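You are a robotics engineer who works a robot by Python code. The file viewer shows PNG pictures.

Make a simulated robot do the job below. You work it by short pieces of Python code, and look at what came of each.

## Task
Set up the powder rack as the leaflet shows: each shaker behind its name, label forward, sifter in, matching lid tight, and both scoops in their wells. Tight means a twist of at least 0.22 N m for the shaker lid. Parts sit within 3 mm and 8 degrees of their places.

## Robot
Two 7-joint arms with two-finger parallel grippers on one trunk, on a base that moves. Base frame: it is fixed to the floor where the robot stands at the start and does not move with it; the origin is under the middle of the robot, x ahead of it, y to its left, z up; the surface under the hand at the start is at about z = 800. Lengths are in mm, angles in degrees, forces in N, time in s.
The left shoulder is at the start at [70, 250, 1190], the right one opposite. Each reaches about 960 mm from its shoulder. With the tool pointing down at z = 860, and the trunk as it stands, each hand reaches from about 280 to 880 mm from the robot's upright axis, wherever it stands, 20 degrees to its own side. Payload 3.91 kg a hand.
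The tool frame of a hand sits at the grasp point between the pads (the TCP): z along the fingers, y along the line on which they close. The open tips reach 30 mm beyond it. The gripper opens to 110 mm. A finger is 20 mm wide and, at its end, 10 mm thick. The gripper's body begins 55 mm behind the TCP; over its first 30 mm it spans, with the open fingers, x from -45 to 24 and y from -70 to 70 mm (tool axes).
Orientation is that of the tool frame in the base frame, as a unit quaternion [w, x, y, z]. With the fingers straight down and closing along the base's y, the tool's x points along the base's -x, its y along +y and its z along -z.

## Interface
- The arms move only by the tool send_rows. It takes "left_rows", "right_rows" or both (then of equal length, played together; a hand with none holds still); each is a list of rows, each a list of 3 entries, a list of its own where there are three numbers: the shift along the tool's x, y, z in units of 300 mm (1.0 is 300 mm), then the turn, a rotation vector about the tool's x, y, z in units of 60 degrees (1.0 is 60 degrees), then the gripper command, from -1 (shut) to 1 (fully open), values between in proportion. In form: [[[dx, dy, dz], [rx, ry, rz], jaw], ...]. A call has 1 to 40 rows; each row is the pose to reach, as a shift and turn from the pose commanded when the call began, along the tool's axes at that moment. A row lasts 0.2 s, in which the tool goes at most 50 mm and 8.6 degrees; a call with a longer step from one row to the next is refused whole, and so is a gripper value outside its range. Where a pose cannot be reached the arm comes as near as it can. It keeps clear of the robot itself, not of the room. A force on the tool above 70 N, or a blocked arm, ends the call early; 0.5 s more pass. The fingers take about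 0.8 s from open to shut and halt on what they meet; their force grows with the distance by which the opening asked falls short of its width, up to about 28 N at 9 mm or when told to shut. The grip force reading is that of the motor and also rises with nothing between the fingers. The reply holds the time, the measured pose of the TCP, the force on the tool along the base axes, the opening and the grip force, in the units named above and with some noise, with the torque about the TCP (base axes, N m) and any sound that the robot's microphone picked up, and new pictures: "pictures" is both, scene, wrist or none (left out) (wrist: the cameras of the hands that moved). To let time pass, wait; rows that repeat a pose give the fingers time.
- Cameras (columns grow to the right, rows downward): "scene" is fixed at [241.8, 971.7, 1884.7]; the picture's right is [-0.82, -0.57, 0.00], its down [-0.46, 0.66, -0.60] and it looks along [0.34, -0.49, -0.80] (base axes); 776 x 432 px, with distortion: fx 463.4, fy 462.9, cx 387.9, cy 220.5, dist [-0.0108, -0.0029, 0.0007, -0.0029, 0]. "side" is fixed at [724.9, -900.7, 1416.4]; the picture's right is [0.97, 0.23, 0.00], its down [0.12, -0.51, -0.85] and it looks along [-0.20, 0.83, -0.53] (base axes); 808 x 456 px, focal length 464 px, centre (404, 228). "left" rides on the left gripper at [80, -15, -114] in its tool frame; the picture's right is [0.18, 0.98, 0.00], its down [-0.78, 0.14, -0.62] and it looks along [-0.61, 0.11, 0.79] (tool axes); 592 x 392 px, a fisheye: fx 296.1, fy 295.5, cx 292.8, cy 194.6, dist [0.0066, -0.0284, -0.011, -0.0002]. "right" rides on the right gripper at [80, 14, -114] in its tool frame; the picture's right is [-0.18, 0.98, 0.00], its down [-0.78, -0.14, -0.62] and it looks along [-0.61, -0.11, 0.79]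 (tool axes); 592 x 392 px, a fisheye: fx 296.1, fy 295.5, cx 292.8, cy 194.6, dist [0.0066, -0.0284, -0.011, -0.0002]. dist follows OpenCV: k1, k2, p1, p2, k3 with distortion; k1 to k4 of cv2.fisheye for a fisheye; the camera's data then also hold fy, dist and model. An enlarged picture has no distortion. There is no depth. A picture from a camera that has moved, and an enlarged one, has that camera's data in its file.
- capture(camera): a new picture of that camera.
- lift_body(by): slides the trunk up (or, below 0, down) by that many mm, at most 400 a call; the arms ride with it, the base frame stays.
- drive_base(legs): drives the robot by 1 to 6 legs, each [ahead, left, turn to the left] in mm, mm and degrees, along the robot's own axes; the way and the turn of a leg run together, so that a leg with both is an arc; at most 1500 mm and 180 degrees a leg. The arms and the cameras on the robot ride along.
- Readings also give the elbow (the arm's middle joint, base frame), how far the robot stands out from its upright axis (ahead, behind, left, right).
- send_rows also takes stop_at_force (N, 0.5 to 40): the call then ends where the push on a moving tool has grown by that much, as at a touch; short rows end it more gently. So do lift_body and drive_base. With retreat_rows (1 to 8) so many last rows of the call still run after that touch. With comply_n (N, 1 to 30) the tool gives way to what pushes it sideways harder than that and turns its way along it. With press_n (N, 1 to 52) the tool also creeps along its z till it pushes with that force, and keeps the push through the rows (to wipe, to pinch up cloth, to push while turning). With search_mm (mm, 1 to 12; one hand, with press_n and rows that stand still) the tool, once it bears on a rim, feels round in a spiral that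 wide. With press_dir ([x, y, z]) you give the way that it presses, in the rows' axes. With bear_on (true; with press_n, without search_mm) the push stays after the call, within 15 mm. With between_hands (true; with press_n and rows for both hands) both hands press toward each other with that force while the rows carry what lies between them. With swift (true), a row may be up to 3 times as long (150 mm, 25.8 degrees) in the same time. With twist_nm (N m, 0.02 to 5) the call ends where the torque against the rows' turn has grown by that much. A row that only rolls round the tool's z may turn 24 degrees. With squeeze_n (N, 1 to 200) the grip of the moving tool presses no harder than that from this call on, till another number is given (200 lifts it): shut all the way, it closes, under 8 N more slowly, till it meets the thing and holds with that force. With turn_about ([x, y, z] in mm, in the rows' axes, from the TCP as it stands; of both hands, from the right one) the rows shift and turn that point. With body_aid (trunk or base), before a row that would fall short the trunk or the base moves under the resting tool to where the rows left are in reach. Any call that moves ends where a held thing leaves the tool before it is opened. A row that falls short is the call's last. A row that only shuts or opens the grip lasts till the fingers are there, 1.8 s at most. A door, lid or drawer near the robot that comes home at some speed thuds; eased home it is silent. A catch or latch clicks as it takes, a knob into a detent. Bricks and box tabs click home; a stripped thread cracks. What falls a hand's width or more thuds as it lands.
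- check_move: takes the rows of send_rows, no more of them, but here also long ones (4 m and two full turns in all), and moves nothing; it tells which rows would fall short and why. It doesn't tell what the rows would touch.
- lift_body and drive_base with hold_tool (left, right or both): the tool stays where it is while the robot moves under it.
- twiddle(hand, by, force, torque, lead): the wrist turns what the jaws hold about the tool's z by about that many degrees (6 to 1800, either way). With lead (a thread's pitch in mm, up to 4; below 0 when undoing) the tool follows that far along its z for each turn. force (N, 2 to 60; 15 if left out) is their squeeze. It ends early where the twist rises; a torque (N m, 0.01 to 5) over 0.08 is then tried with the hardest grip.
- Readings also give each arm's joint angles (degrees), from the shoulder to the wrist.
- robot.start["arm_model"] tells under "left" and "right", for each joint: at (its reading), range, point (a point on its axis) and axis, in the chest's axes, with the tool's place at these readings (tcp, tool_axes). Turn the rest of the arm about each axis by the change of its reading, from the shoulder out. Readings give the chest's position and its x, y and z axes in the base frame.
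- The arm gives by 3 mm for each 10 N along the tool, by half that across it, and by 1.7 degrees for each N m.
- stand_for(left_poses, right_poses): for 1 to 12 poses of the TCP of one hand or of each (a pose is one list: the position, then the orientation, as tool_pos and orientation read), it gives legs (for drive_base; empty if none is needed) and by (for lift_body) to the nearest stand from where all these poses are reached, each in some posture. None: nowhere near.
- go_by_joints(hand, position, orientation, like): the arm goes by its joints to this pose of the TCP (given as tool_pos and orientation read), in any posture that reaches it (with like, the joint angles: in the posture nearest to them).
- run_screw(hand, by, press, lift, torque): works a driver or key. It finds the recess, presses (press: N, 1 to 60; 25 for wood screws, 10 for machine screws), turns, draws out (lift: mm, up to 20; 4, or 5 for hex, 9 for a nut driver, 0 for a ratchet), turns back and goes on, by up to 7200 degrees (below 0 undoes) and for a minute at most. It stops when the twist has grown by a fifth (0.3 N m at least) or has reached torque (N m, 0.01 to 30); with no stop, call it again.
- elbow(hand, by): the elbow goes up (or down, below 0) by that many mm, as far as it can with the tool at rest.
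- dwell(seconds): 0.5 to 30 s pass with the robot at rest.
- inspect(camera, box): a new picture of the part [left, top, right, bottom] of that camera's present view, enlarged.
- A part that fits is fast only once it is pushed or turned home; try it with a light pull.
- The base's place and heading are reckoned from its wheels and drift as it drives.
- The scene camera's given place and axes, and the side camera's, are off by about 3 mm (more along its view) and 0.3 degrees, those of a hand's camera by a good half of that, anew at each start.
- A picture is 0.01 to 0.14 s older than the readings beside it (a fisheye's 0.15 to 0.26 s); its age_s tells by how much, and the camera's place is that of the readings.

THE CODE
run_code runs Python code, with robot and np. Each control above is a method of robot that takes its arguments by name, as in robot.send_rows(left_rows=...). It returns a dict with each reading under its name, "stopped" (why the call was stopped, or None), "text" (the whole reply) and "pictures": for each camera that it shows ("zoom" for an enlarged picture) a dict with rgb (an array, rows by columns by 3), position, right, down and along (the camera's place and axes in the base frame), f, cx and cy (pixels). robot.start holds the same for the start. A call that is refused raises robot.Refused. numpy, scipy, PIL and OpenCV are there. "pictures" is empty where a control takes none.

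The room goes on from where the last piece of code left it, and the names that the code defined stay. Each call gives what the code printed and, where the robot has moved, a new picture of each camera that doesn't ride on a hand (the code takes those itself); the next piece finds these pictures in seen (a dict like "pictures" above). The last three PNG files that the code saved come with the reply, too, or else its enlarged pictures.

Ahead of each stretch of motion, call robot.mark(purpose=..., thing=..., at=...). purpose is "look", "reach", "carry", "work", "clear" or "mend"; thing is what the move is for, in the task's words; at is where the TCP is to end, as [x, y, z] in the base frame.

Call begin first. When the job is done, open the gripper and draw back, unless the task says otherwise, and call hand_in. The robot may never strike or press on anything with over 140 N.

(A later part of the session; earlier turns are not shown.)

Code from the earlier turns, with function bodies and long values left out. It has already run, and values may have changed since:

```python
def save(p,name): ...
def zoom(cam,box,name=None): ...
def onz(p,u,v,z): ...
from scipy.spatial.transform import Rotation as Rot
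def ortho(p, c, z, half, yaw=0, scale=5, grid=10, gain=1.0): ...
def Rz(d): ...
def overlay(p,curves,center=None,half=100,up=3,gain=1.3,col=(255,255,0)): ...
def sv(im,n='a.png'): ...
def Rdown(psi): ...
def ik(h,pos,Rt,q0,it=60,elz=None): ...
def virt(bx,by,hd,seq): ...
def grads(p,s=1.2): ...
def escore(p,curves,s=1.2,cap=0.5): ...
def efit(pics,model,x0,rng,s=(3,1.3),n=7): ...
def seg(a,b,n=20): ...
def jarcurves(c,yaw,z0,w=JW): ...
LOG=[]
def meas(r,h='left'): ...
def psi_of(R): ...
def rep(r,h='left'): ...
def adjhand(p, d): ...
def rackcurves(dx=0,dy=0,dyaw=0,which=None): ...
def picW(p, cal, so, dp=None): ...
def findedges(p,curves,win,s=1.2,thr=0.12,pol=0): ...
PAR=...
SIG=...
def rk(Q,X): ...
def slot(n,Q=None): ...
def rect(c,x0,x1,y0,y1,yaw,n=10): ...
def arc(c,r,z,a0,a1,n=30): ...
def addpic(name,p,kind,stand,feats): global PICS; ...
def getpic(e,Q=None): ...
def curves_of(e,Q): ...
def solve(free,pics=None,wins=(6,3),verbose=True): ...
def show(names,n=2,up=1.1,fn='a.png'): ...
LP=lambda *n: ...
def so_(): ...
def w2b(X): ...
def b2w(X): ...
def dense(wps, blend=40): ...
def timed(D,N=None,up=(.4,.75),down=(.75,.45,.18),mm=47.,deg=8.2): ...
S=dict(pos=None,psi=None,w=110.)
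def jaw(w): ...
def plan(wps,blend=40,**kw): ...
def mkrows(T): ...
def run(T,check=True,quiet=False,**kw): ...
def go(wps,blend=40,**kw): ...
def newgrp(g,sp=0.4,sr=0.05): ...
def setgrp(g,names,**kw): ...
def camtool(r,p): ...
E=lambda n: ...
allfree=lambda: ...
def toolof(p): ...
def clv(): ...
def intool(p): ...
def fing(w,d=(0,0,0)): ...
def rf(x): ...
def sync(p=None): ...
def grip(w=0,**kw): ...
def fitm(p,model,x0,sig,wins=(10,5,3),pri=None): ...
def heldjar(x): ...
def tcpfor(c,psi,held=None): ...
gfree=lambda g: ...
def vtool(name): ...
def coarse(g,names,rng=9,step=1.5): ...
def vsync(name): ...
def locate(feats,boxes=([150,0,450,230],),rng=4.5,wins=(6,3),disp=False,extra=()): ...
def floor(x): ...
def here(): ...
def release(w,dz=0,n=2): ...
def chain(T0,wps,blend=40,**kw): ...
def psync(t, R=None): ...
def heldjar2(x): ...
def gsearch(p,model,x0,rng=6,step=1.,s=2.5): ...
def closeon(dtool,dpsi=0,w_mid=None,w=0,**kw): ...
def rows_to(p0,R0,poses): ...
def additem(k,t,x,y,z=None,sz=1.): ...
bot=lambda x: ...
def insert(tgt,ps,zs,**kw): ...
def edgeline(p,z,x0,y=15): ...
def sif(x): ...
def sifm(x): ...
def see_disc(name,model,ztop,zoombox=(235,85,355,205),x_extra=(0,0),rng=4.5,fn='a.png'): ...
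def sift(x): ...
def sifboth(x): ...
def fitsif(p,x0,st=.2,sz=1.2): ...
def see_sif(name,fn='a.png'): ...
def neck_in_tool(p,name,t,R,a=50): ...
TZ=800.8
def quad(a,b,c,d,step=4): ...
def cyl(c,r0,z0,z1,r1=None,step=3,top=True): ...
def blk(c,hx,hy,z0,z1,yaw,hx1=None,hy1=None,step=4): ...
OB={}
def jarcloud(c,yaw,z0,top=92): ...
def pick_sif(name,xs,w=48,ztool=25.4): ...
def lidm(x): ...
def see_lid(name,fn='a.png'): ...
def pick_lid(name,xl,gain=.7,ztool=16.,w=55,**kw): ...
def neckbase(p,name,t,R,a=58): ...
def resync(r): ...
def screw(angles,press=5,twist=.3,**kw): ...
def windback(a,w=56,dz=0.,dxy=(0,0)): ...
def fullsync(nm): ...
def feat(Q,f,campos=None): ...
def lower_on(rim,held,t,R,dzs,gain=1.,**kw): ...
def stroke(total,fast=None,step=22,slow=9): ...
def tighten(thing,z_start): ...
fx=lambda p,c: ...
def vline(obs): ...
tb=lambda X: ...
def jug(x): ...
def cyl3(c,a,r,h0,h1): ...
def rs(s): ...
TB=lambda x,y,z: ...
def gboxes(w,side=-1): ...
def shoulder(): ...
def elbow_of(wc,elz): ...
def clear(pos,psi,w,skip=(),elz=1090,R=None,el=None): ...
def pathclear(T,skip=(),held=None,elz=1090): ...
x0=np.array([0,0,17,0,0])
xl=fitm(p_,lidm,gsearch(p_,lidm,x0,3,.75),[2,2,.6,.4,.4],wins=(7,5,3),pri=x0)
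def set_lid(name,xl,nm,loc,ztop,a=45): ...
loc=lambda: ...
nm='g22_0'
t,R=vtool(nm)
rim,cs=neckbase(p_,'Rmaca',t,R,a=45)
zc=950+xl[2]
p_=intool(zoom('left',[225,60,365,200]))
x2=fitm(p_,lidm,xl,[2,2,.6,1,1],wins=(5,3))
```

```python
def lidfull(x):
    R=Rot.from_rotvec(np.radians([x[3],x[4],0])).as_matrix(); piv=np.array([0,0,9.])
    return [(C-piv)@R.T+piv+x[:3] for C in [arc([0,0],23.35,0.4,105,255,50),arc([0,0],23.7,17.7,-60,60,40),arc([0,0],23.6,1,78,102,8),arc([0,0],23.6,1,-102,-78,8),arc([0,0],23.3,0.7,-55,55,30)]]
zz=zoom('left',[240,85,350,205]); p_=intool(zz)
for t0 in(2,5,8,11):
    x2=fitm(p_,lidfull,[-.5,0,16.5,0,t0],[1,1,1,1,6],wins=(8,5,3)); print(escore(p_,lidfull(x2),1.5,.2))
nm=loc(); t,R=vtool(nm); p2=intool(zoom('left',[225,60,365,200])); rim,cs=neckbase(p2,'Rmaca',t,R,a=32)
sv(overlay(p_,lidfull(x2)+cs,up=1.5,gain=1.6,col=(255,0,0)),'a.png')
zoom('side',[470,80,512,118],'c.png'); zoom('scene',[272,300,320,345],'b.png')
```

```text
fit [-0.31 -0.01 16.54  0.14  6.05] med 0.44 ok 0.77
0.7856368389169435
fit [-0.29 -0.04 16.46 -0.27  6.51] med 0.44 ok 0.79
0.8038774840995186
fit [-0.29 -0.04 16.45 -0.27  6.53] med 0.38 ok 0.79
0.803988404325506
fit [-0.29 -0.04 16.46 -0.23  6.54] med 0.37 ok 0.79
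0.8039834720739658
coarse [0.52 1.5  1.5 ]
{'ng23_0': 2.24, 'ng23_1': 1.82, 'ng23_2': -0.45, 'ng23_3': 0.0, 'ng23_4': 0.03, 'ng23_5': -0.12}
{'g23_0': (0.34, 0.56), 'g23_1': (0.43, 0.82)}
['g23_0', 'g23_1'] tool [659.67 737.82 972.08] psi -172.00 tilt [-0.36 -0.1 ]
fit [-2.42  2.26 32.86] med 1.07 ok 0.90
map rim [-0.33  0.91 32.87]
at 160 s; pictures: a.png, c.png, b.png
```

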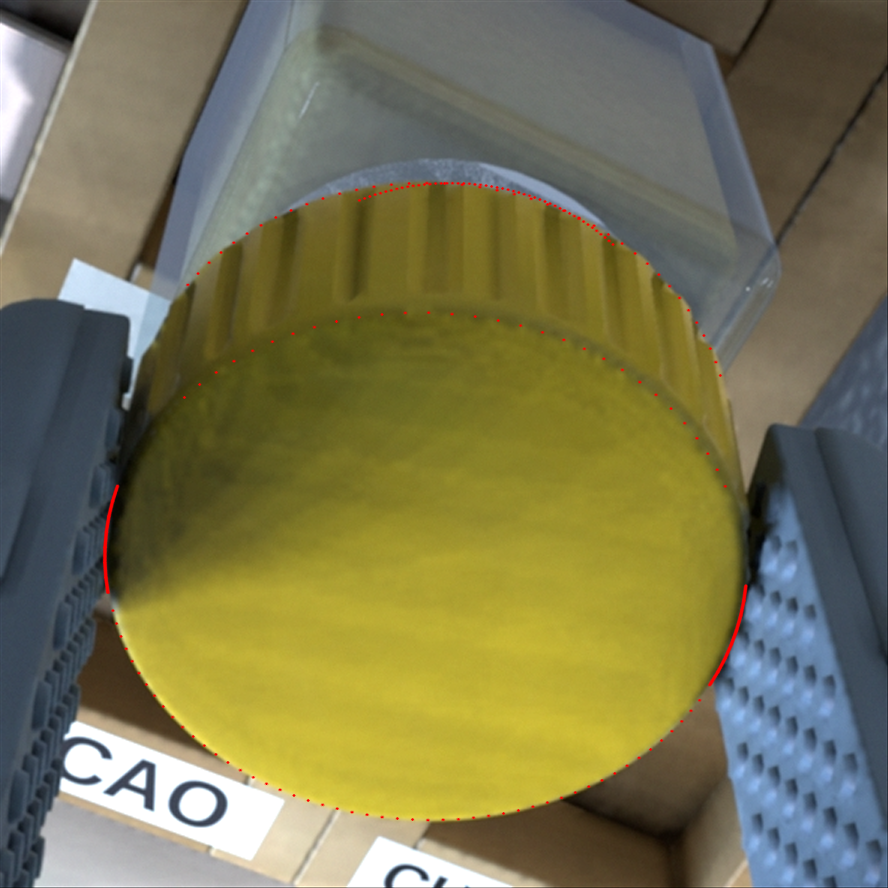

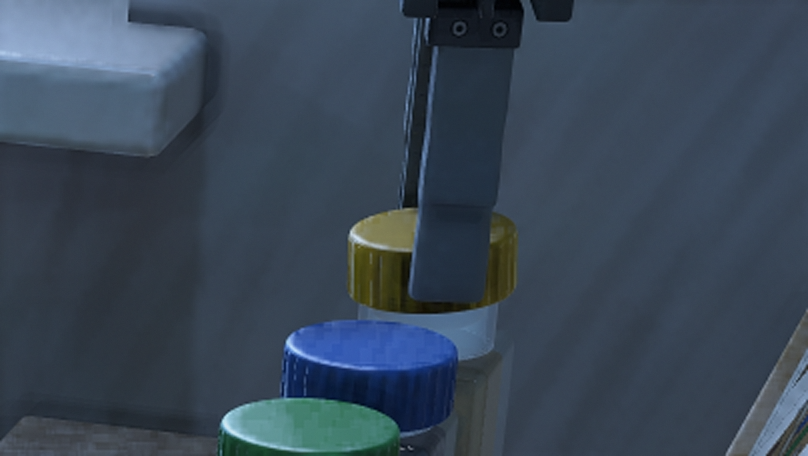

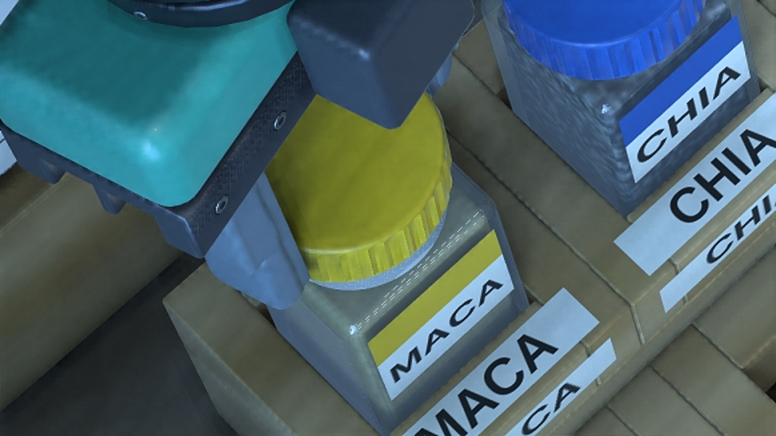

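```python
rim0=R.T@(np.array([PAR['Rmacax'],PAR['Rmacay'],PAR['Rmacaz']])-t)
mm=lambda x:[arc(x,19.95,x[2]+17.0,-30,30,40)]
rim=fitm(p_,mm,rim0,[1.5,1.5,.1],wins=(5,3)); print(rim0)
Rl=Rot.from_rotvec(np.radians([x2[3],x2[4],0])).as_matrix(); cb=Rl@np.array([0,0,9.])+[0,0,9]+x2[:3]; print('lid bottom centre',cb,'near edge z',(Rl@np.array([21,0,9.])+[0,0,9]+x2[:3]))
sv(overlay(p_,lidfull(x2)+mm(rim),up=1.5,gain=1.6,col=(255,0,0)),'a.png')
pd=fx(zoom('side',[478,85,508,115]),'d')
def wc_(C): return C@R.T+t
# lid and neck widths as the side camera sees them
im=ortho(pd,[659.5,737],932,(40,60),0,9,gain=1.8); sv(im,'b.png')
```

```text
fit [-0.66  0.81 32.87] med 0.28 ok 1.00
[-0.33  0.91 32.87]
lid bottom centre [ 0.73 -0.01 34.4 ] near edge z [21.6  -0.01 32.01]
at 160 s; pictures: a.png, b.png
```

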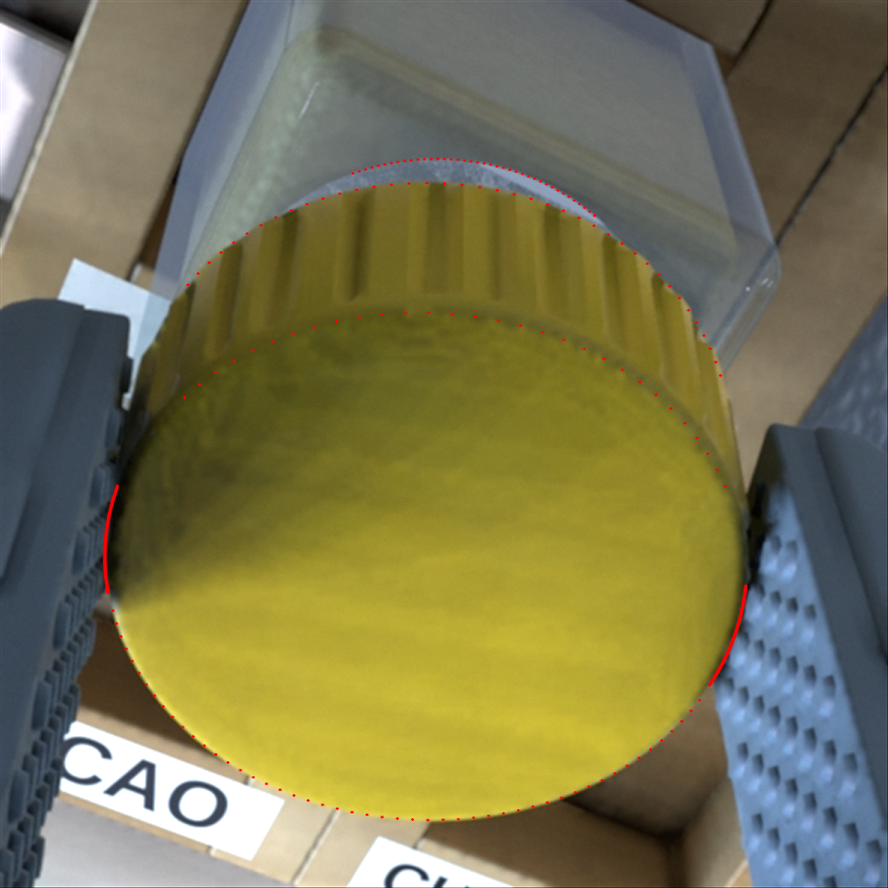

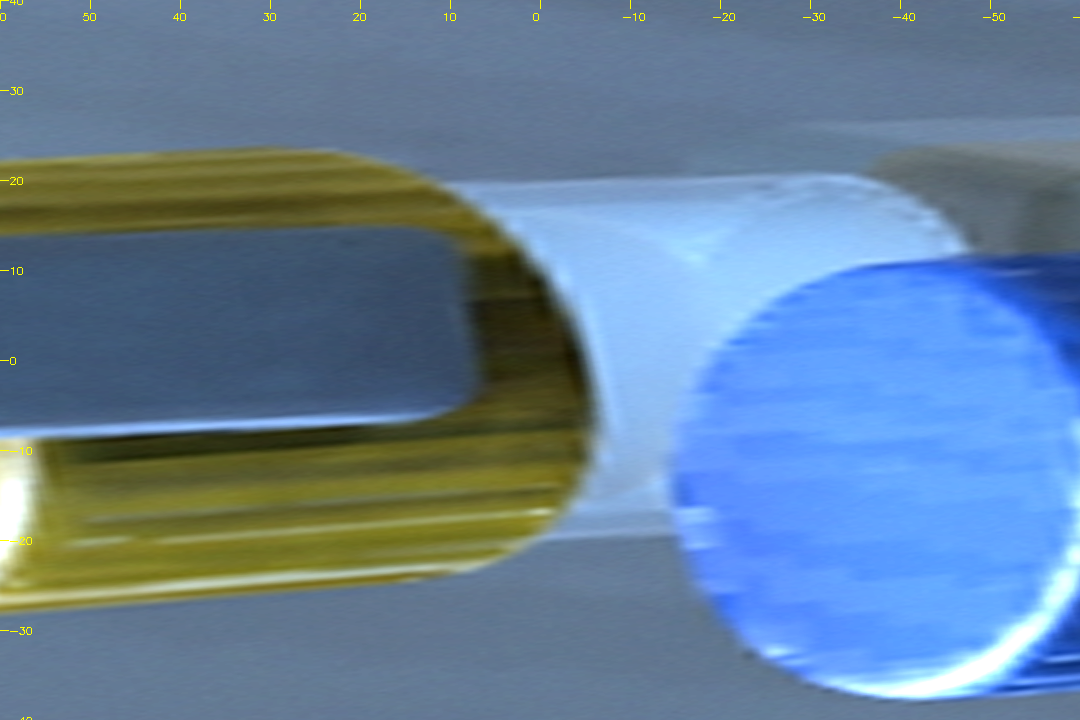

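```python
robot.mark(purpose='mend',thing='yellow lid',at=list(w2b([660,737,967])))
psync(t,R); c=here(); ps=S['psi']+so_()[2]; g=c+Rdown(ps)@[0.9,0.8,0]
r=run([[g[0],g[1],z,ps,0] for z in(972.6,972,970.5,969,967.5)],stop_at_force=3,check=False)
p_=intool(zoom('left',[240,85,350,205]))
x2=fitm(p_,lidfull,x2,[1,1,1,1,6],wins=(8,5,3))
sv(overlay(p_,lidfull(x2),up=1.2,gain=1.6,col=(255,0,0)),'a.png')
zoom('side',[470,80,512,118],'c.png')
```

```text
psync [-0.28  1.44 -0.52]
rot err [-0.1   0.35 -0.  ]
STOPPED stopped in row 5 (left hand): the force on the tool changed by as much as was asked; the commanded pose now lies on the row's line, as far along as the tool got
t 161.8 pos [658.6 743.2 968.2] psi -171.6 tilt [-0.45 -0.15] w 47.2 gf 10.5 F [-0.7, 0.1, 0.3] T [0.03, 0.03, 0.0] q [72.8, 118.4, -99.0, 52.3, 111.6, -76.8, 156.4] stop stopped in row 5 (left hand): the force on the tool changed by as much as was asked; the commanded pose now lies on the row's line, as far along as the tool got
{"left joints allow a turn about the tool's z of": [330.0, -20.0], 'stopped in row 5 (left hand)': "the force on the tool changed by as much as was asked; the commanded pose now lies on the row's line, as far along as the tool got"}
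world [661.31 734.39 968.2 ] cmd [660.68 737.15 968.2 ]
fit [-0.39 -0.02 16.52  0.02  5.26] med 0.53 ok 0.79
at 162 s; pictures: scene, side, a.png, c.png
```

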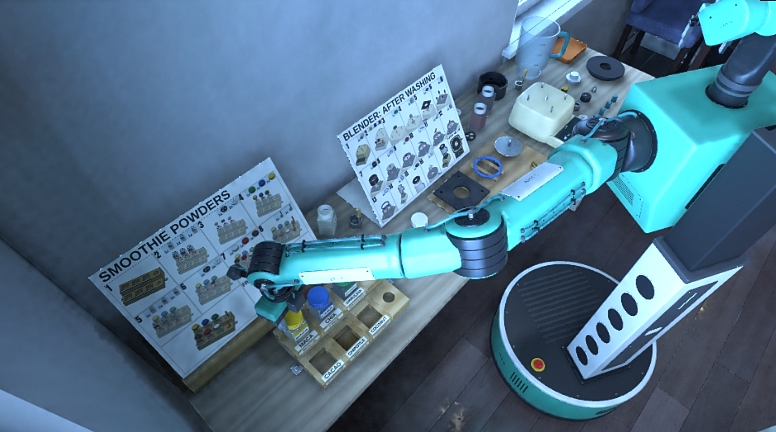

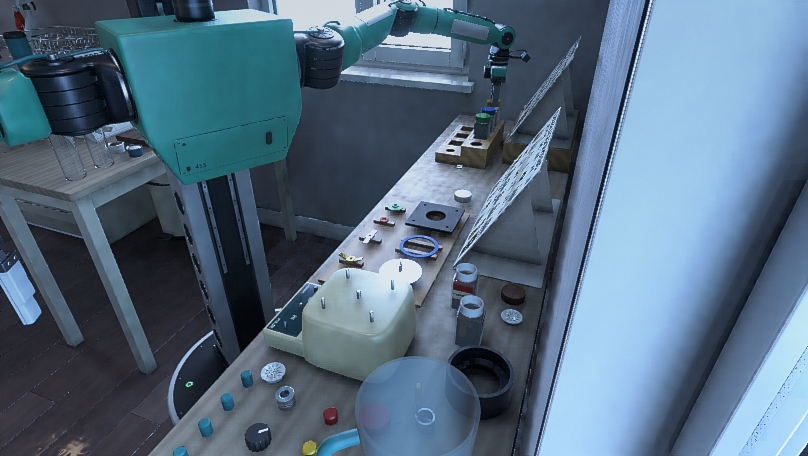

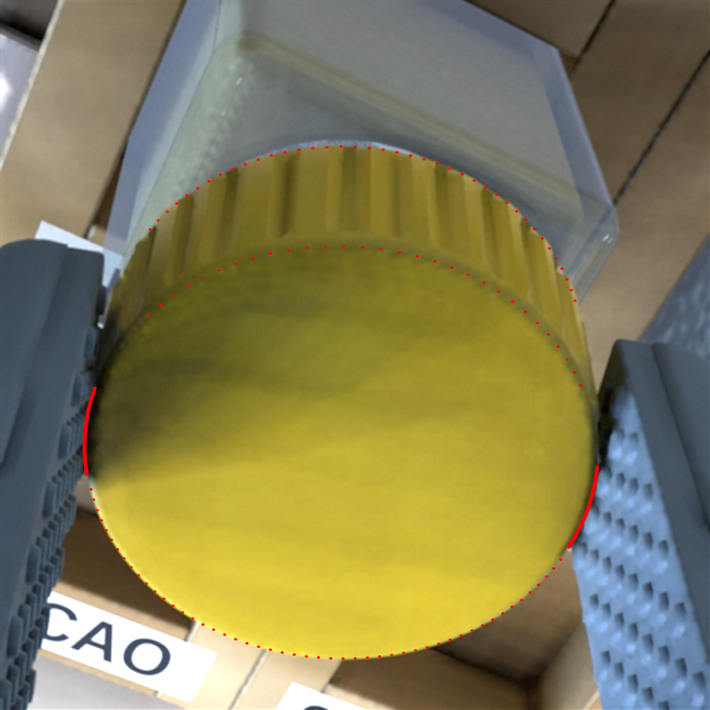

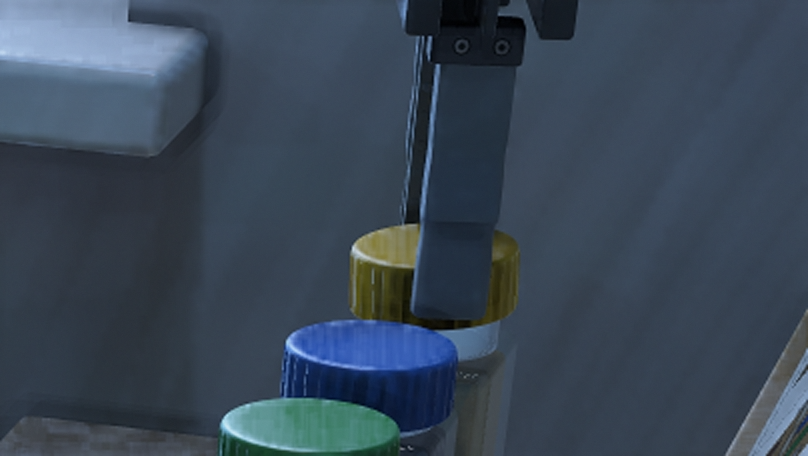

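```python
c=here()
r=run([[c[0],c[1],c[2]-1.5,ps,55]],check=False)
p_=intool(zoom('left',[240,85,350,205]))
for t0 in(0,3):
    x2=fitm(p_,lidfull,gsearch(p_,lidfull,np.array([-.5,0,16.5,0,t0]),2,.5),[1,1,1,4,6],wins=(8,5,3)); print(escore(p_,lidfull(x2),1.5,.2))
sv(overlay(p_,lidfull(x2),up=1.2,gain=1.6,col=(255,0,0)),'a.png')
zoom('side',[470,80,512,118],'c.png')
```

```text
t 163.2 pos [657.7 744.5 966.3] psi -171.5 tilt [-0.21 -0.25] w 55.2 gf 0.0 F [0.7, 0.6, 0.4] T [0.02, 0.0, -0.01] q [73.2, 118.5, -99.3, 52.2, 111.7, -76.5, 156.1] stop None
{"left joints allow a turn about the tool's z of": [330.0, -20.0]}
world [660.42 735.69 966.3 ] cmd [660.68 737.15 966.7 ]
fit [-1.14 -1.06 16.81 -0.7   0.98] med 0.51 ok 0.79
0.7835342925228739
fit [-1.12 -1.1  16.66 -1.24  1.99] med 0.54 ok 0.82
0.8086928528824525
at 163 s; pictures: scene, side, a.png, c.png
```

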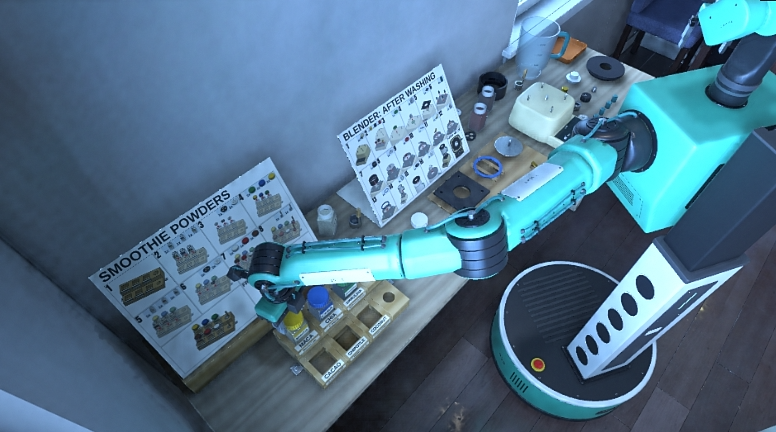

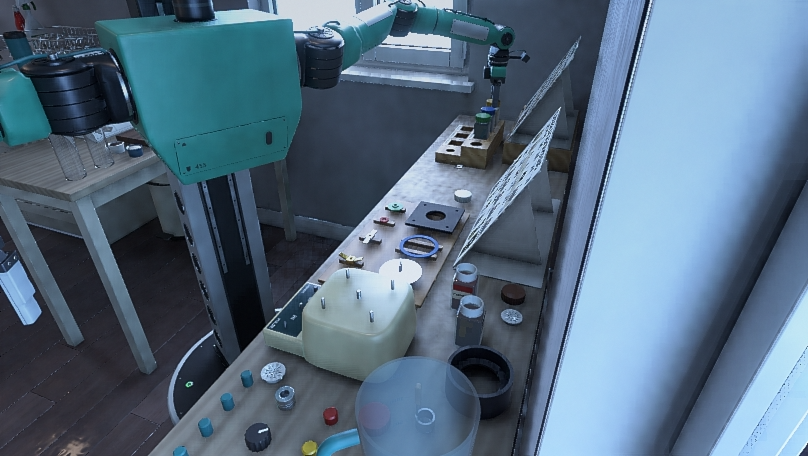

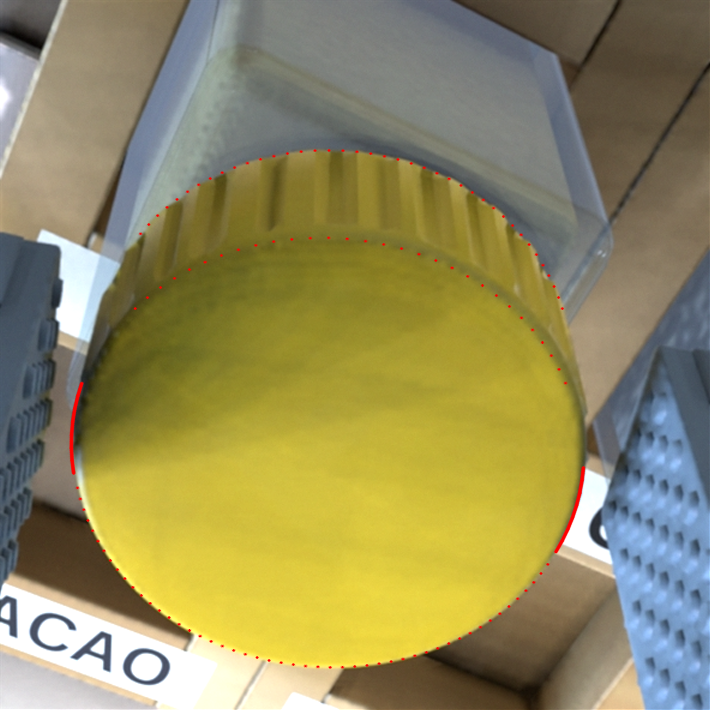

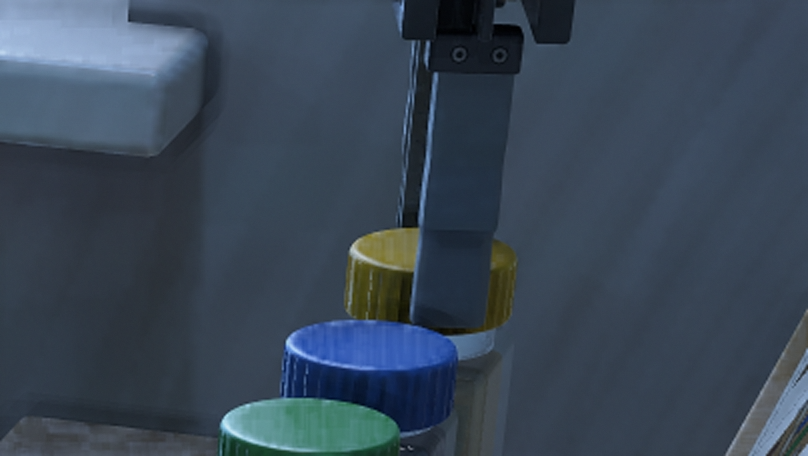

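```python
robot.mark(purpose='work',thing='yellow lid',at=list(S['pos']-[0,0,7]))
closeon([-.7,-.9,.8],0,54)
p_=intool(zoom('left',[240,85,350,205])); x2=fitm(p_,lidfull,gsearch(p_,lidfull,np.array([0,0,15.8,0,.5]),2,.5),[1,1,1,2,2],wins=(6,4,3))
assert abs(x2[4])<2.5 and abs(x2[0])<1.6
def tighten(thing,z_start):
    robot.mark(purpose='work',thing=thing,at=list(S['pos']-[0,0,6]))
    j7=LOG[-1]['left_joint angles'][6]; a1=min(330,j7+164); tot=0
    r=screw(stroke(a1)); tot+=a1
    if r['stopped']: print('early stop'); return r
    a2=230; windback(a2,dz=2.2); r=screw(stroke(a2)); tot+=a2
    if r['stopped']: print('early stop'); return r
    a3=770-tot; windback(a3,dz=2.2); ps0=S['psi']; r=screw(stroke(a3,690-tot))
    print('total',tot+ps0-S['psi'],'sunk',z_start-r['left_tool_pos'][2]); return r
r=tighten('yellow lid',LOG[-1]['left_tool_pos'][2])
zoom('side',[470,80,512,118],'c.png')
p=robot.capture(camera='left')['pictures']['left']; save(p,'b.png')
```

```text
t 164.1 pos [657.7 744.3 965.1] psi -171.5 tilt [-0.46 -0.03] w 47.1 gf 10.5 F [0.2, 0.5, 0.5] T [0.15, 0.02, 0.0] q [73.2, 118.5, -99.6, 52.2, 111.6, -76.5, 156.2] stop None
{"left joints allow a turn about the tool's z of": [330.0, -20.0]}
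world [660.42 735.49 965.1 ] cmd [659.86 737.94 965.9 ]
fit [ 1.01  0.03 15.54 -0.09 -1.07] med 0.73 ok 0.83
t 168.0 pos [657.2 743.  961.9] psi -131.9 tilt [-0.05  0.1 ] w 47.4 gf 10.6 F [-0.8, 1.7, 4.7] T [0.09, 0.18, 0.03] q [89.4, 119.9, -97.3, 52.6, 95.0, -83.9, -162.3] stop None
{"left joints allow a turn about the tool's z of": [10.0, -340.0]}
turned 320.436889004034 dz -3.2000000000000455
t 171.7 pos [657.7 742.6 961.9] psi 98.2 tilt [-0.14 -0.33] w 47.1 gf 10.9 F [0.5, -0.4, 0.1] T [0.02, -0.01, -0.03] q [81.6, 119.4, -98.4, 52.5, 103.3, -80.2, 67.3] stop None
{"left joints allow a turn about the tool's z of": [240.0, -110.0]}
t 174.7 pos [655.9 744.9 960.9] psi -132.2 tilt [-0.15  0.06] w 47.1 gf 11.1 F [-0.9, 2.8, 4.8] T [0.12, 0.23, 0.04] q [89.8, 119.9, -97.3, 52.6, 94.5, -84.2, -162.3] stop None
{"left joints allow a turn about the tool's z of": [10.0, -340.0]}
turned 230.39201743269396 dz -1.0
t 178.2 pos [655.7 743.9 961.7] psi 88.2 tilt [-0.08 -0.24] w 46.8 gf 8.2 F [-1.4, -0.2, 0.2] T [-0.02, 0.01, 0.0] q [85.0, 119.5, -98.6, 52.5, 100.0, -81.4, 57.6] stop None
{"left joints allow a turn about the tool's z of": [230.0, -120.0]}
t 181.7 pos [656.4 744.  958.7] psi -97.2 tilt [-0.52 -0.45] w 46.8 gf 11.0 F [-2.0, -1.9, 2.5] T [-0.09, 0.05, -0.06] q [90.5, 119.5, -98.0, 51.9, 94.7, -84.6, -127.8] stop stopped in row 14 (left hand): the torque grew by the amount asked; the commanded pose is now the measured one
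{"left joints allow a turn about the tool's z of": [40.0, -300.0], 'stopped in row 14 (left hand)': 'the torque grew by the amount asked; the commanded pose is now the measured one'}
turned 185.43376069402146 dz -3.0
total 735.6337606940215 sunk 6.399999999999977
at 182 s; pictures: scene, side, c.png, b.png
```

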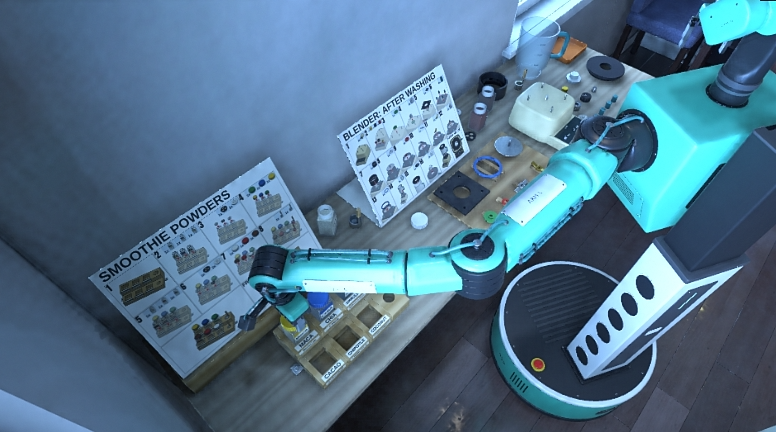

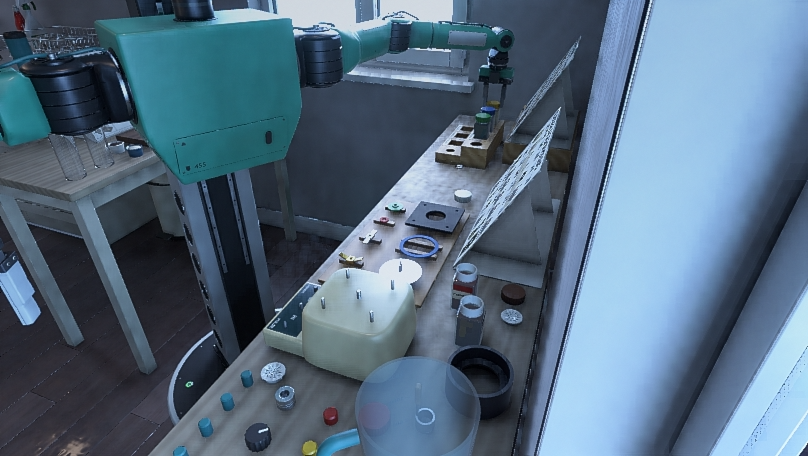

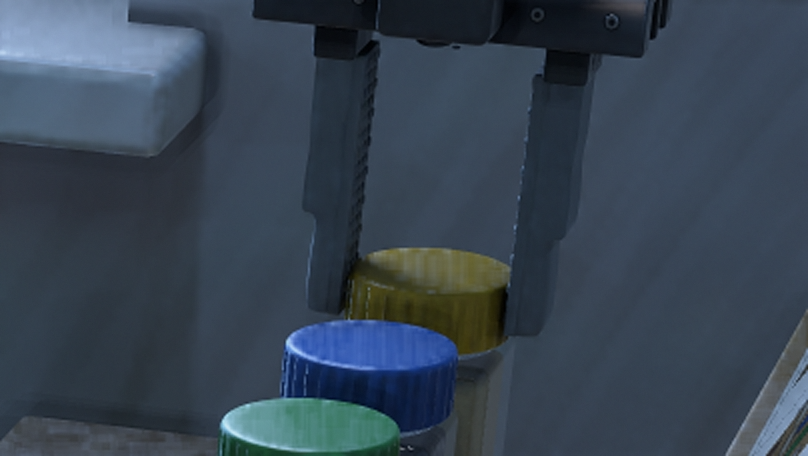

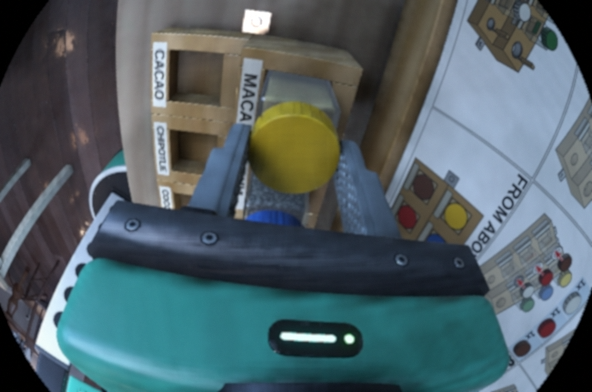

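```python
nm=locate(['L_maca','P_cacao','L_cacao','L_chip'],boxes=([120,10,400,230],),rng=4.5)
fullsync(nm); S['w']=0
OB['Rmaca']=np.vstack([jarcloud(slot('maca'),-8,847),cyl(slot('maca'),24,925,944)])
q=getpic(E('l2')); a,b=onz(q,243,443,845),onz(q,317,424,845); lam=np.degrees(np.arctan2(*(b-a)[[1,0]]))+90; print('coco label',lam)
q=getpic(E('g19_2')); a,b=onz(q,(1090-946)/.8,185/.8,850),onz(q,(1030-946)/.8,286/.8,850); print('chip',np.degrees(np.arctan2(*(b-a)[[1,0]]))-90)
c=here(); ps=S['psi']+so_()[2]; m=np.array([PAR['Jcocox'],PAR['Jcocoy']])+[0,0]; pc=lam-180
T=chain(release(58,0,2),[[c[0],c[1],1003,ps+4,60],[690,520,1003,-50,66],[*m,985,pc,68],[*m,866,pc,66,.8]],blend=[22,90,40])
cl=pathclear(T[4:],skip=['Jcoco'],elz=1150); print(len(T))
assert cl>12
robot.mark(purpose='clear',thing='yellow lid',at=list(w2b(c+[0,0,40])))
robot.mark(purpose='reach',thing='coconut shaker',at=list(w2b([*m,867])))
r=run(T)
def see_jar(name):
    zz=zoom('left',[215,75,385,245]); p=intool(zz); t,R=toolof(zz); t=b2w(t); R=Rz(so_()[2])@R
    x0=np.r_[R.T@(np.array([PAR[name+'x'],PAR[name+'y'],PAR['zJ']])-t),0,0]; print('expect',x0[:3])
    rimonly=lambda x:heldjar2(np.r_[x[:3],0,0])[:3]
    x=fitm(p,rimonly,gsearch(p,rimonly,x0[:3],6,.75),[2,2,.8],wins=(6,4,3),pri=x0[:3])
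    zb=x[2]+91.4; m_=lambda y:[seg([y[0],-14,zb],[y[0],14,zb],30)@Rz(y[1]).T+[x[0],x[1],0]]
    y0=max(([a,b] for a in np.arange(21.3,23.4,.25) for b in np.arange(-9,9.1,.75)),key=lambda y:escore(p,m_(y),1.5,cap=.3))
    y=fitm(p,m_,y0,[3,6],wins=(4,3))
    x=np.r_[x,0,y[1]]; sv(overlay(p,rimonly(x)+m_(y),up=1.3,gain=1.6,col=(255,0,0)),'a.png'); return x
xj=see_jar('Jcoco')
```

```text
coarse [0.85 3.   1.5 ]
{'ng24_0': 2.56, 'ng24_1': 1.0, 'ng24_2': 0.26, 'ng24_3': 0.02, 'ng24_4': -0.05, 'ng24_5': -0.03}
{'g24_0': (0.27, 0.95)}
['g24_0'] tool [658.94 735.37 959.4 ] psi -97.66 tilt [-0.36 -0.39]
coco label 208.83527089358654
chip -93.74824011934696
clearance [('smLeaf', (11.0, 'tip+', [735.0, 494.0, 997.0, -23.0])), ('Rspir', (28.8, 'tip-', [682.0, 587.0, 1003.0, -63.0])), ('Rchia', (29.0, 'tip-', [669.0, 662.0, 1003.0, -79.0]))]
24
Traceback (most recent call last):
  File "code99", line 10, in <module>
    assert cl>12
           ^^^^^
AssertionError
at 182 s; pictures: 328_zoom.png
```

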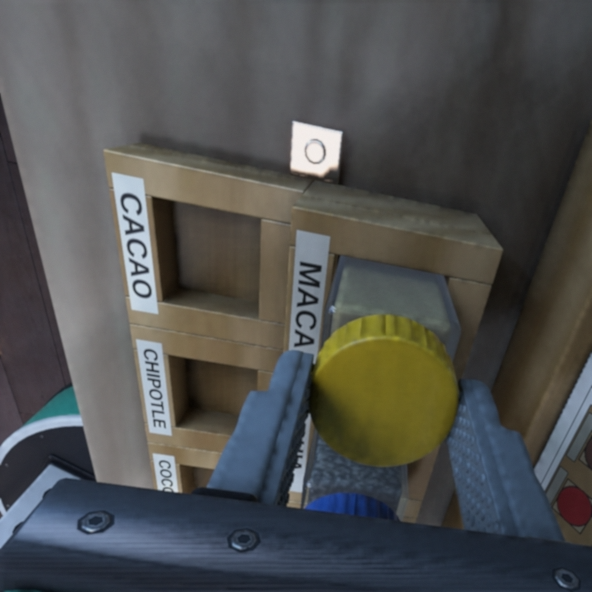

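```python
OB['Jcoco']=jarcloud([819.5,438.7],lam,TZ)
T=chain(release(58,0,2),[[c[0],c[1],1003,ps+4,60],[675,470,1003,-15,66],[*m,985,pc,68],[*m,866,pc,66,.8]],blend=[22,90,40])
cl=pathclear(T[4:],skip=['Jcoco'],elz=1150); print(len(T))
assert cl>12
robot.mark(purpose='clear',thing='yellow lid',at=list(w2b(c+[0,0,40])))
robot.mark(purpose='reach',thing='coconut shaker',at=list(w2b([*m,867])))
r=run(T)
def see_jar(name):
    zz=zoom('left',[215,75,385,245]); p=intool(zz); t,R=toolof(zz); t=b2w(t); R=Rz(so_()[2])@R
    x0=np.r_[R.T@(np.array([PAR[name+'x'],PAR[name+'y'],PAR['zJ']])-t),0,0]; print('expect',x0[:3])
    rimonly=lambda x:heldjar2(np.r_[x[:3],0,0])[:3]
    x=fitm(p,rimonly,gsearch(p,rimonly,x0[:3],6,.75),[2,2,.8],wins=(6,4,3),pri=x0[:3])
    zb=x[2]+91.4; m_=lambda y:[seg([y[0],-14,zb],[y[0],14,zb],30)@Rz(y[1]).T+[x[0],x[1],0]]
    y0=max(([a,b] for a in np.arange(21.3,23.4,.25) for b in np.arange(-9,9.1,.75)),key=lambda y:escore(p,m_(y),1.5,cap=.3))
    y=fitm(p,m_,y0,[3,6],wins=(4,3))
    x=np.r_[x,0,y[1]]; sv(overlay(p,rimonly(x)+m_(y),up=1.3,gain=1.6,col=(255,0,0)),'a.png'); return x
xj=see_jar('Jcoco')
zoom('scene',[272,255,372,345],'c.png')
```

```text
clearance [('smLeaf', (26.7, 'body', [808.0, 441.0, 971.0, 25.0])), ('Rchia', (29.0, 'tip-', [662.0, 684.0, 1003.0, -79.0])), ('Rspir', (29.0, 'tip-', [665.0, 630.0, 1003.0, -62.0]))]
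24
t 186.8 pos [818.6 450.1 865.1] psi 29.7 tilt [-0.06  0.22] w 67.0 gf 0.0 F [0.7, 0.9, 0.3] T [0.02, 0.01, -0.02] q [72.7, 99.8, -98.5, 75.5, 99.7, -66.2, 40.4] stop None
{"left joints allow a turn about the tool's z of": [210.0, -130.0]}
world [819.71 440.42 865.1 ] cmd [819.47 438.7  866.  ]
expect [  1.04  -2.85 -28.2 ]
fit [  1.85  -2.72 -27.53] med 0.24 ok 0.89
fit [21.83  1.68] med 0.21 ok 1.00
at 187 s; pictures: scene, side, a.png, c.png
```

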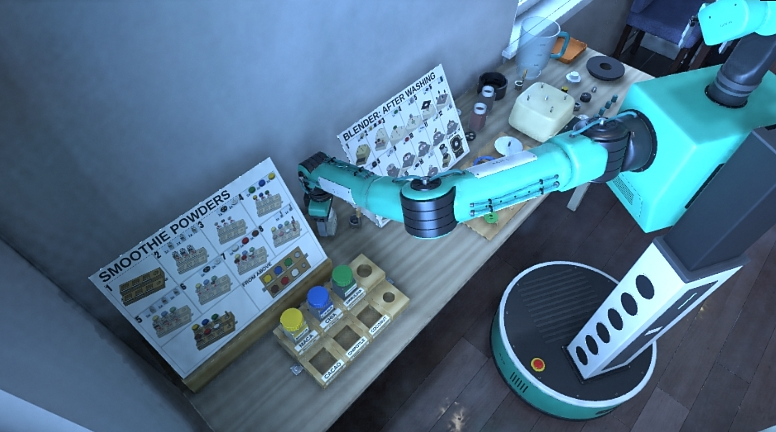

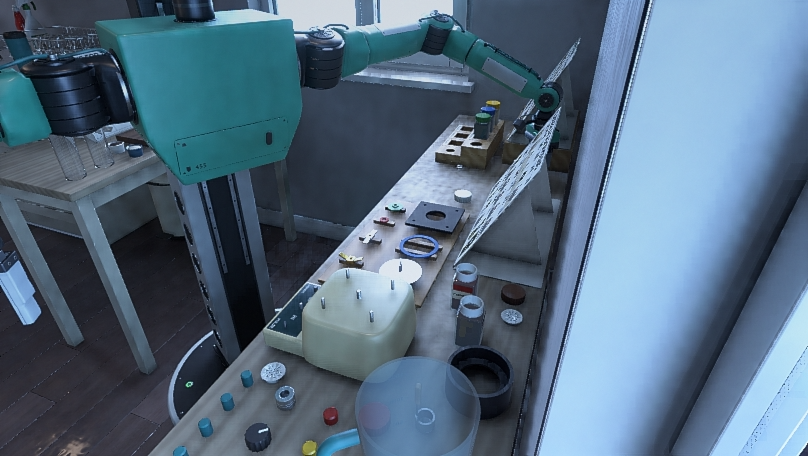

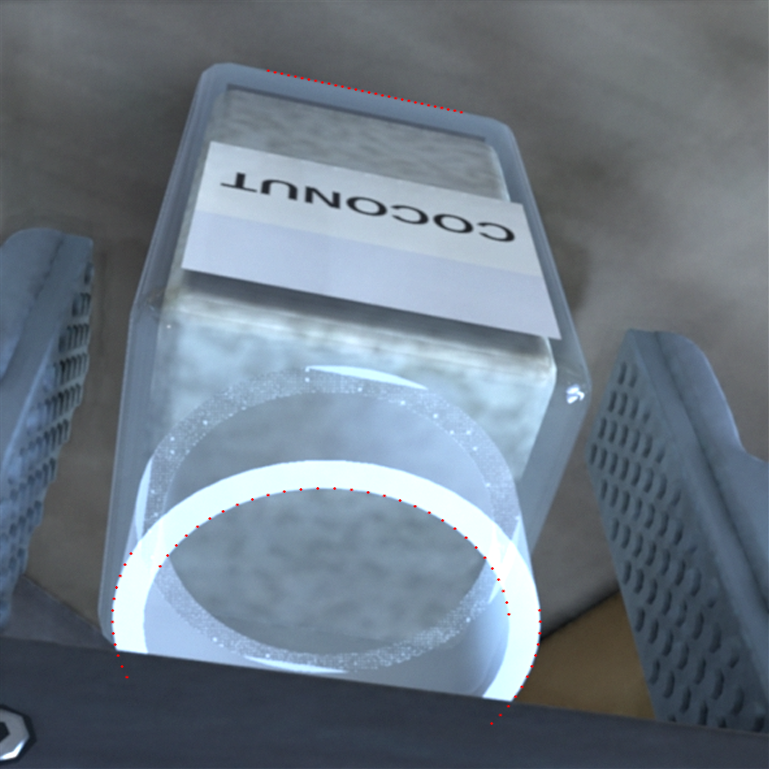

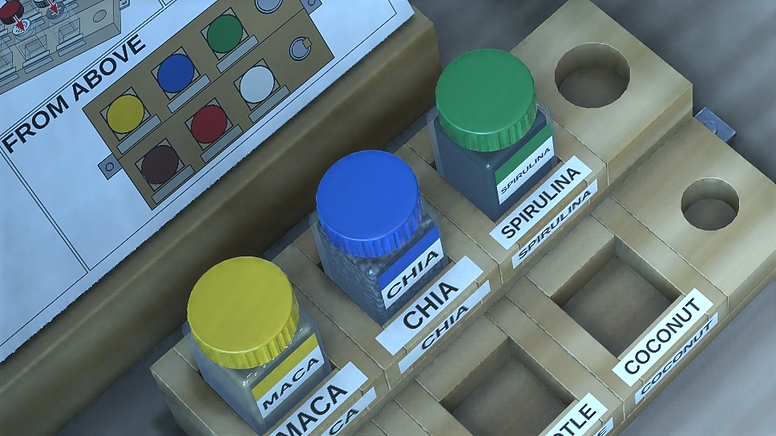

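```python
def held_jar(fn='b.png'):
    p=intool(zoom('left',[215,75,385,245])); x0=np.array([0,0,-26.3])
    rimonly=lambda x:heldjar2(np.r_[x[:3],0,0])[:3]
    x=fitm(p,rimonly,gsearch(p,rimonly,x0,3,.75),[2,2,1],wins=(6,4,3),pri=x0)
    zb=x[2]+91.4; m_=lambda y:[seg([y[0],-14,zb],[y[0],14,zb],30)@Rz(y[1]).T+[x[0],x[1],0]]
    y0=max(([a,b] for a in np.arange(21.3,23.4,.25) for b in np.arange(-4,4.1,.5)),key=lambda y:escore(p,m_(y),1.5,cap=.3))
    y=fitm(p,m_,y0,[3,6],wins=(4,3))
    sv(overlay(p,rimonly(x)+m_(y),up=1.1,gain=1.6,col=(255,0,0)),fn); return np.r_[x,0,y[1]]
def pick_jar(name,xj):
    ps=S['psi']+so_()[2]; psync(np.array([PAR[name+'x'],PAR[name+'y'],PAR['zJ']])-Rdown(ps)@xj[:3])
    closeon([xj[0]*.7,xj[1]*.85,xj[2]+26.3],-xj[4],58,squeeze_n=200)
    assert 44<LOG[-1]['left_width']<47
    OB.pop(name); return held_jar()
xh=pick_jar('Jcoco',xj)
HELD=np.array([xh[0],xh[1],0]); ps=PAR['ryaw']+xh[4]; t=np.array(tcpfor(slot('coco'),ps)); c=here()
T=plan([[c[0],c[1],980,c_ps:=S['psi']+so_()[2],0],[545,455,965,0,0],[*t,945,ps,0],[*t,911,ps,0,.5]],blend=[50,80,22])
cl=pathclear(T[1:],held=(46,30,66),elz=1150); assert cl>6
robot.mark(purpose='carry',thing='coconut shaker',at=list(w2b([*t,879])))
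r=run(T)
nm=locate(['L_coco','L_chip','P_chip','ws','ELr','ELf'],boxes=([130,10,460,230],),disp=True,rng=6)
```

```text
psync [ 0.31  3.27 -0.81]
t 188.4 pos [819.2 446.7 866.1] psi 27.9 tilt [-0.14  0.08] w 45.7 gf 27.7 F [-0.3, 0.2, -0.7] T [0.0, -0.02, -0.03] q [72.7, 99.7, -98.1, 75.6, 99.7, -66.6, 38.9] stop None
{"left joints allow a turn about the tool's z of": [210.0, -130.0]}
world [820.29 437.01 866.1 ] cmd [819.75 439.33 866.42]
fit [  2.57   0.17 -26.87] med 0.24 ok 0.87
fit [21.87  0.08] med 0.21 ok 1.00
clearance [('rack', (8.2, 'held', [557.0, 599.0, 911.0, -8.0])), ('Rspir', (27.2, 'held', [556.0, 592.0, 937.0, -8.0])), ('smLeaf', (27.5, 'body', [815.0, 440.0, 942.0, 27.0]))]
t 192.3 pos [556.6 602.1 911.3] psi -7.1 tilt [0.02 0.34] w 45.7 gf 27.8 F [-0.6, -0.3, -1.0] T [0.0, 0.0, 0.03] q [85.5, 140.3, -103.7, 97.1, 91.2, -73.1, -13.4] stop None
{"left joints allow a turn about the tool's z of": [150.0, -190.0]}
world [558.54 593.85 911.3 ] cmd [557.03 598.97 911.  ]
coarse [0.76 3.   3.  ]
{'ng25_0': 1.67, 'ng25_1': 3.01, 'ng25_2': 2.24, 'ng25_3': 0.07, 'ng25_4': -0.05, 'ng25_5': -0.06}
{'g25_0': (0.28, 0.96)}
['g25_0'] tool [559.16 596.98 912.11] psi -7.39 tilt [-0.05  0.48]
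at 192 s; pictures: scene, side, b.png, a.png
```

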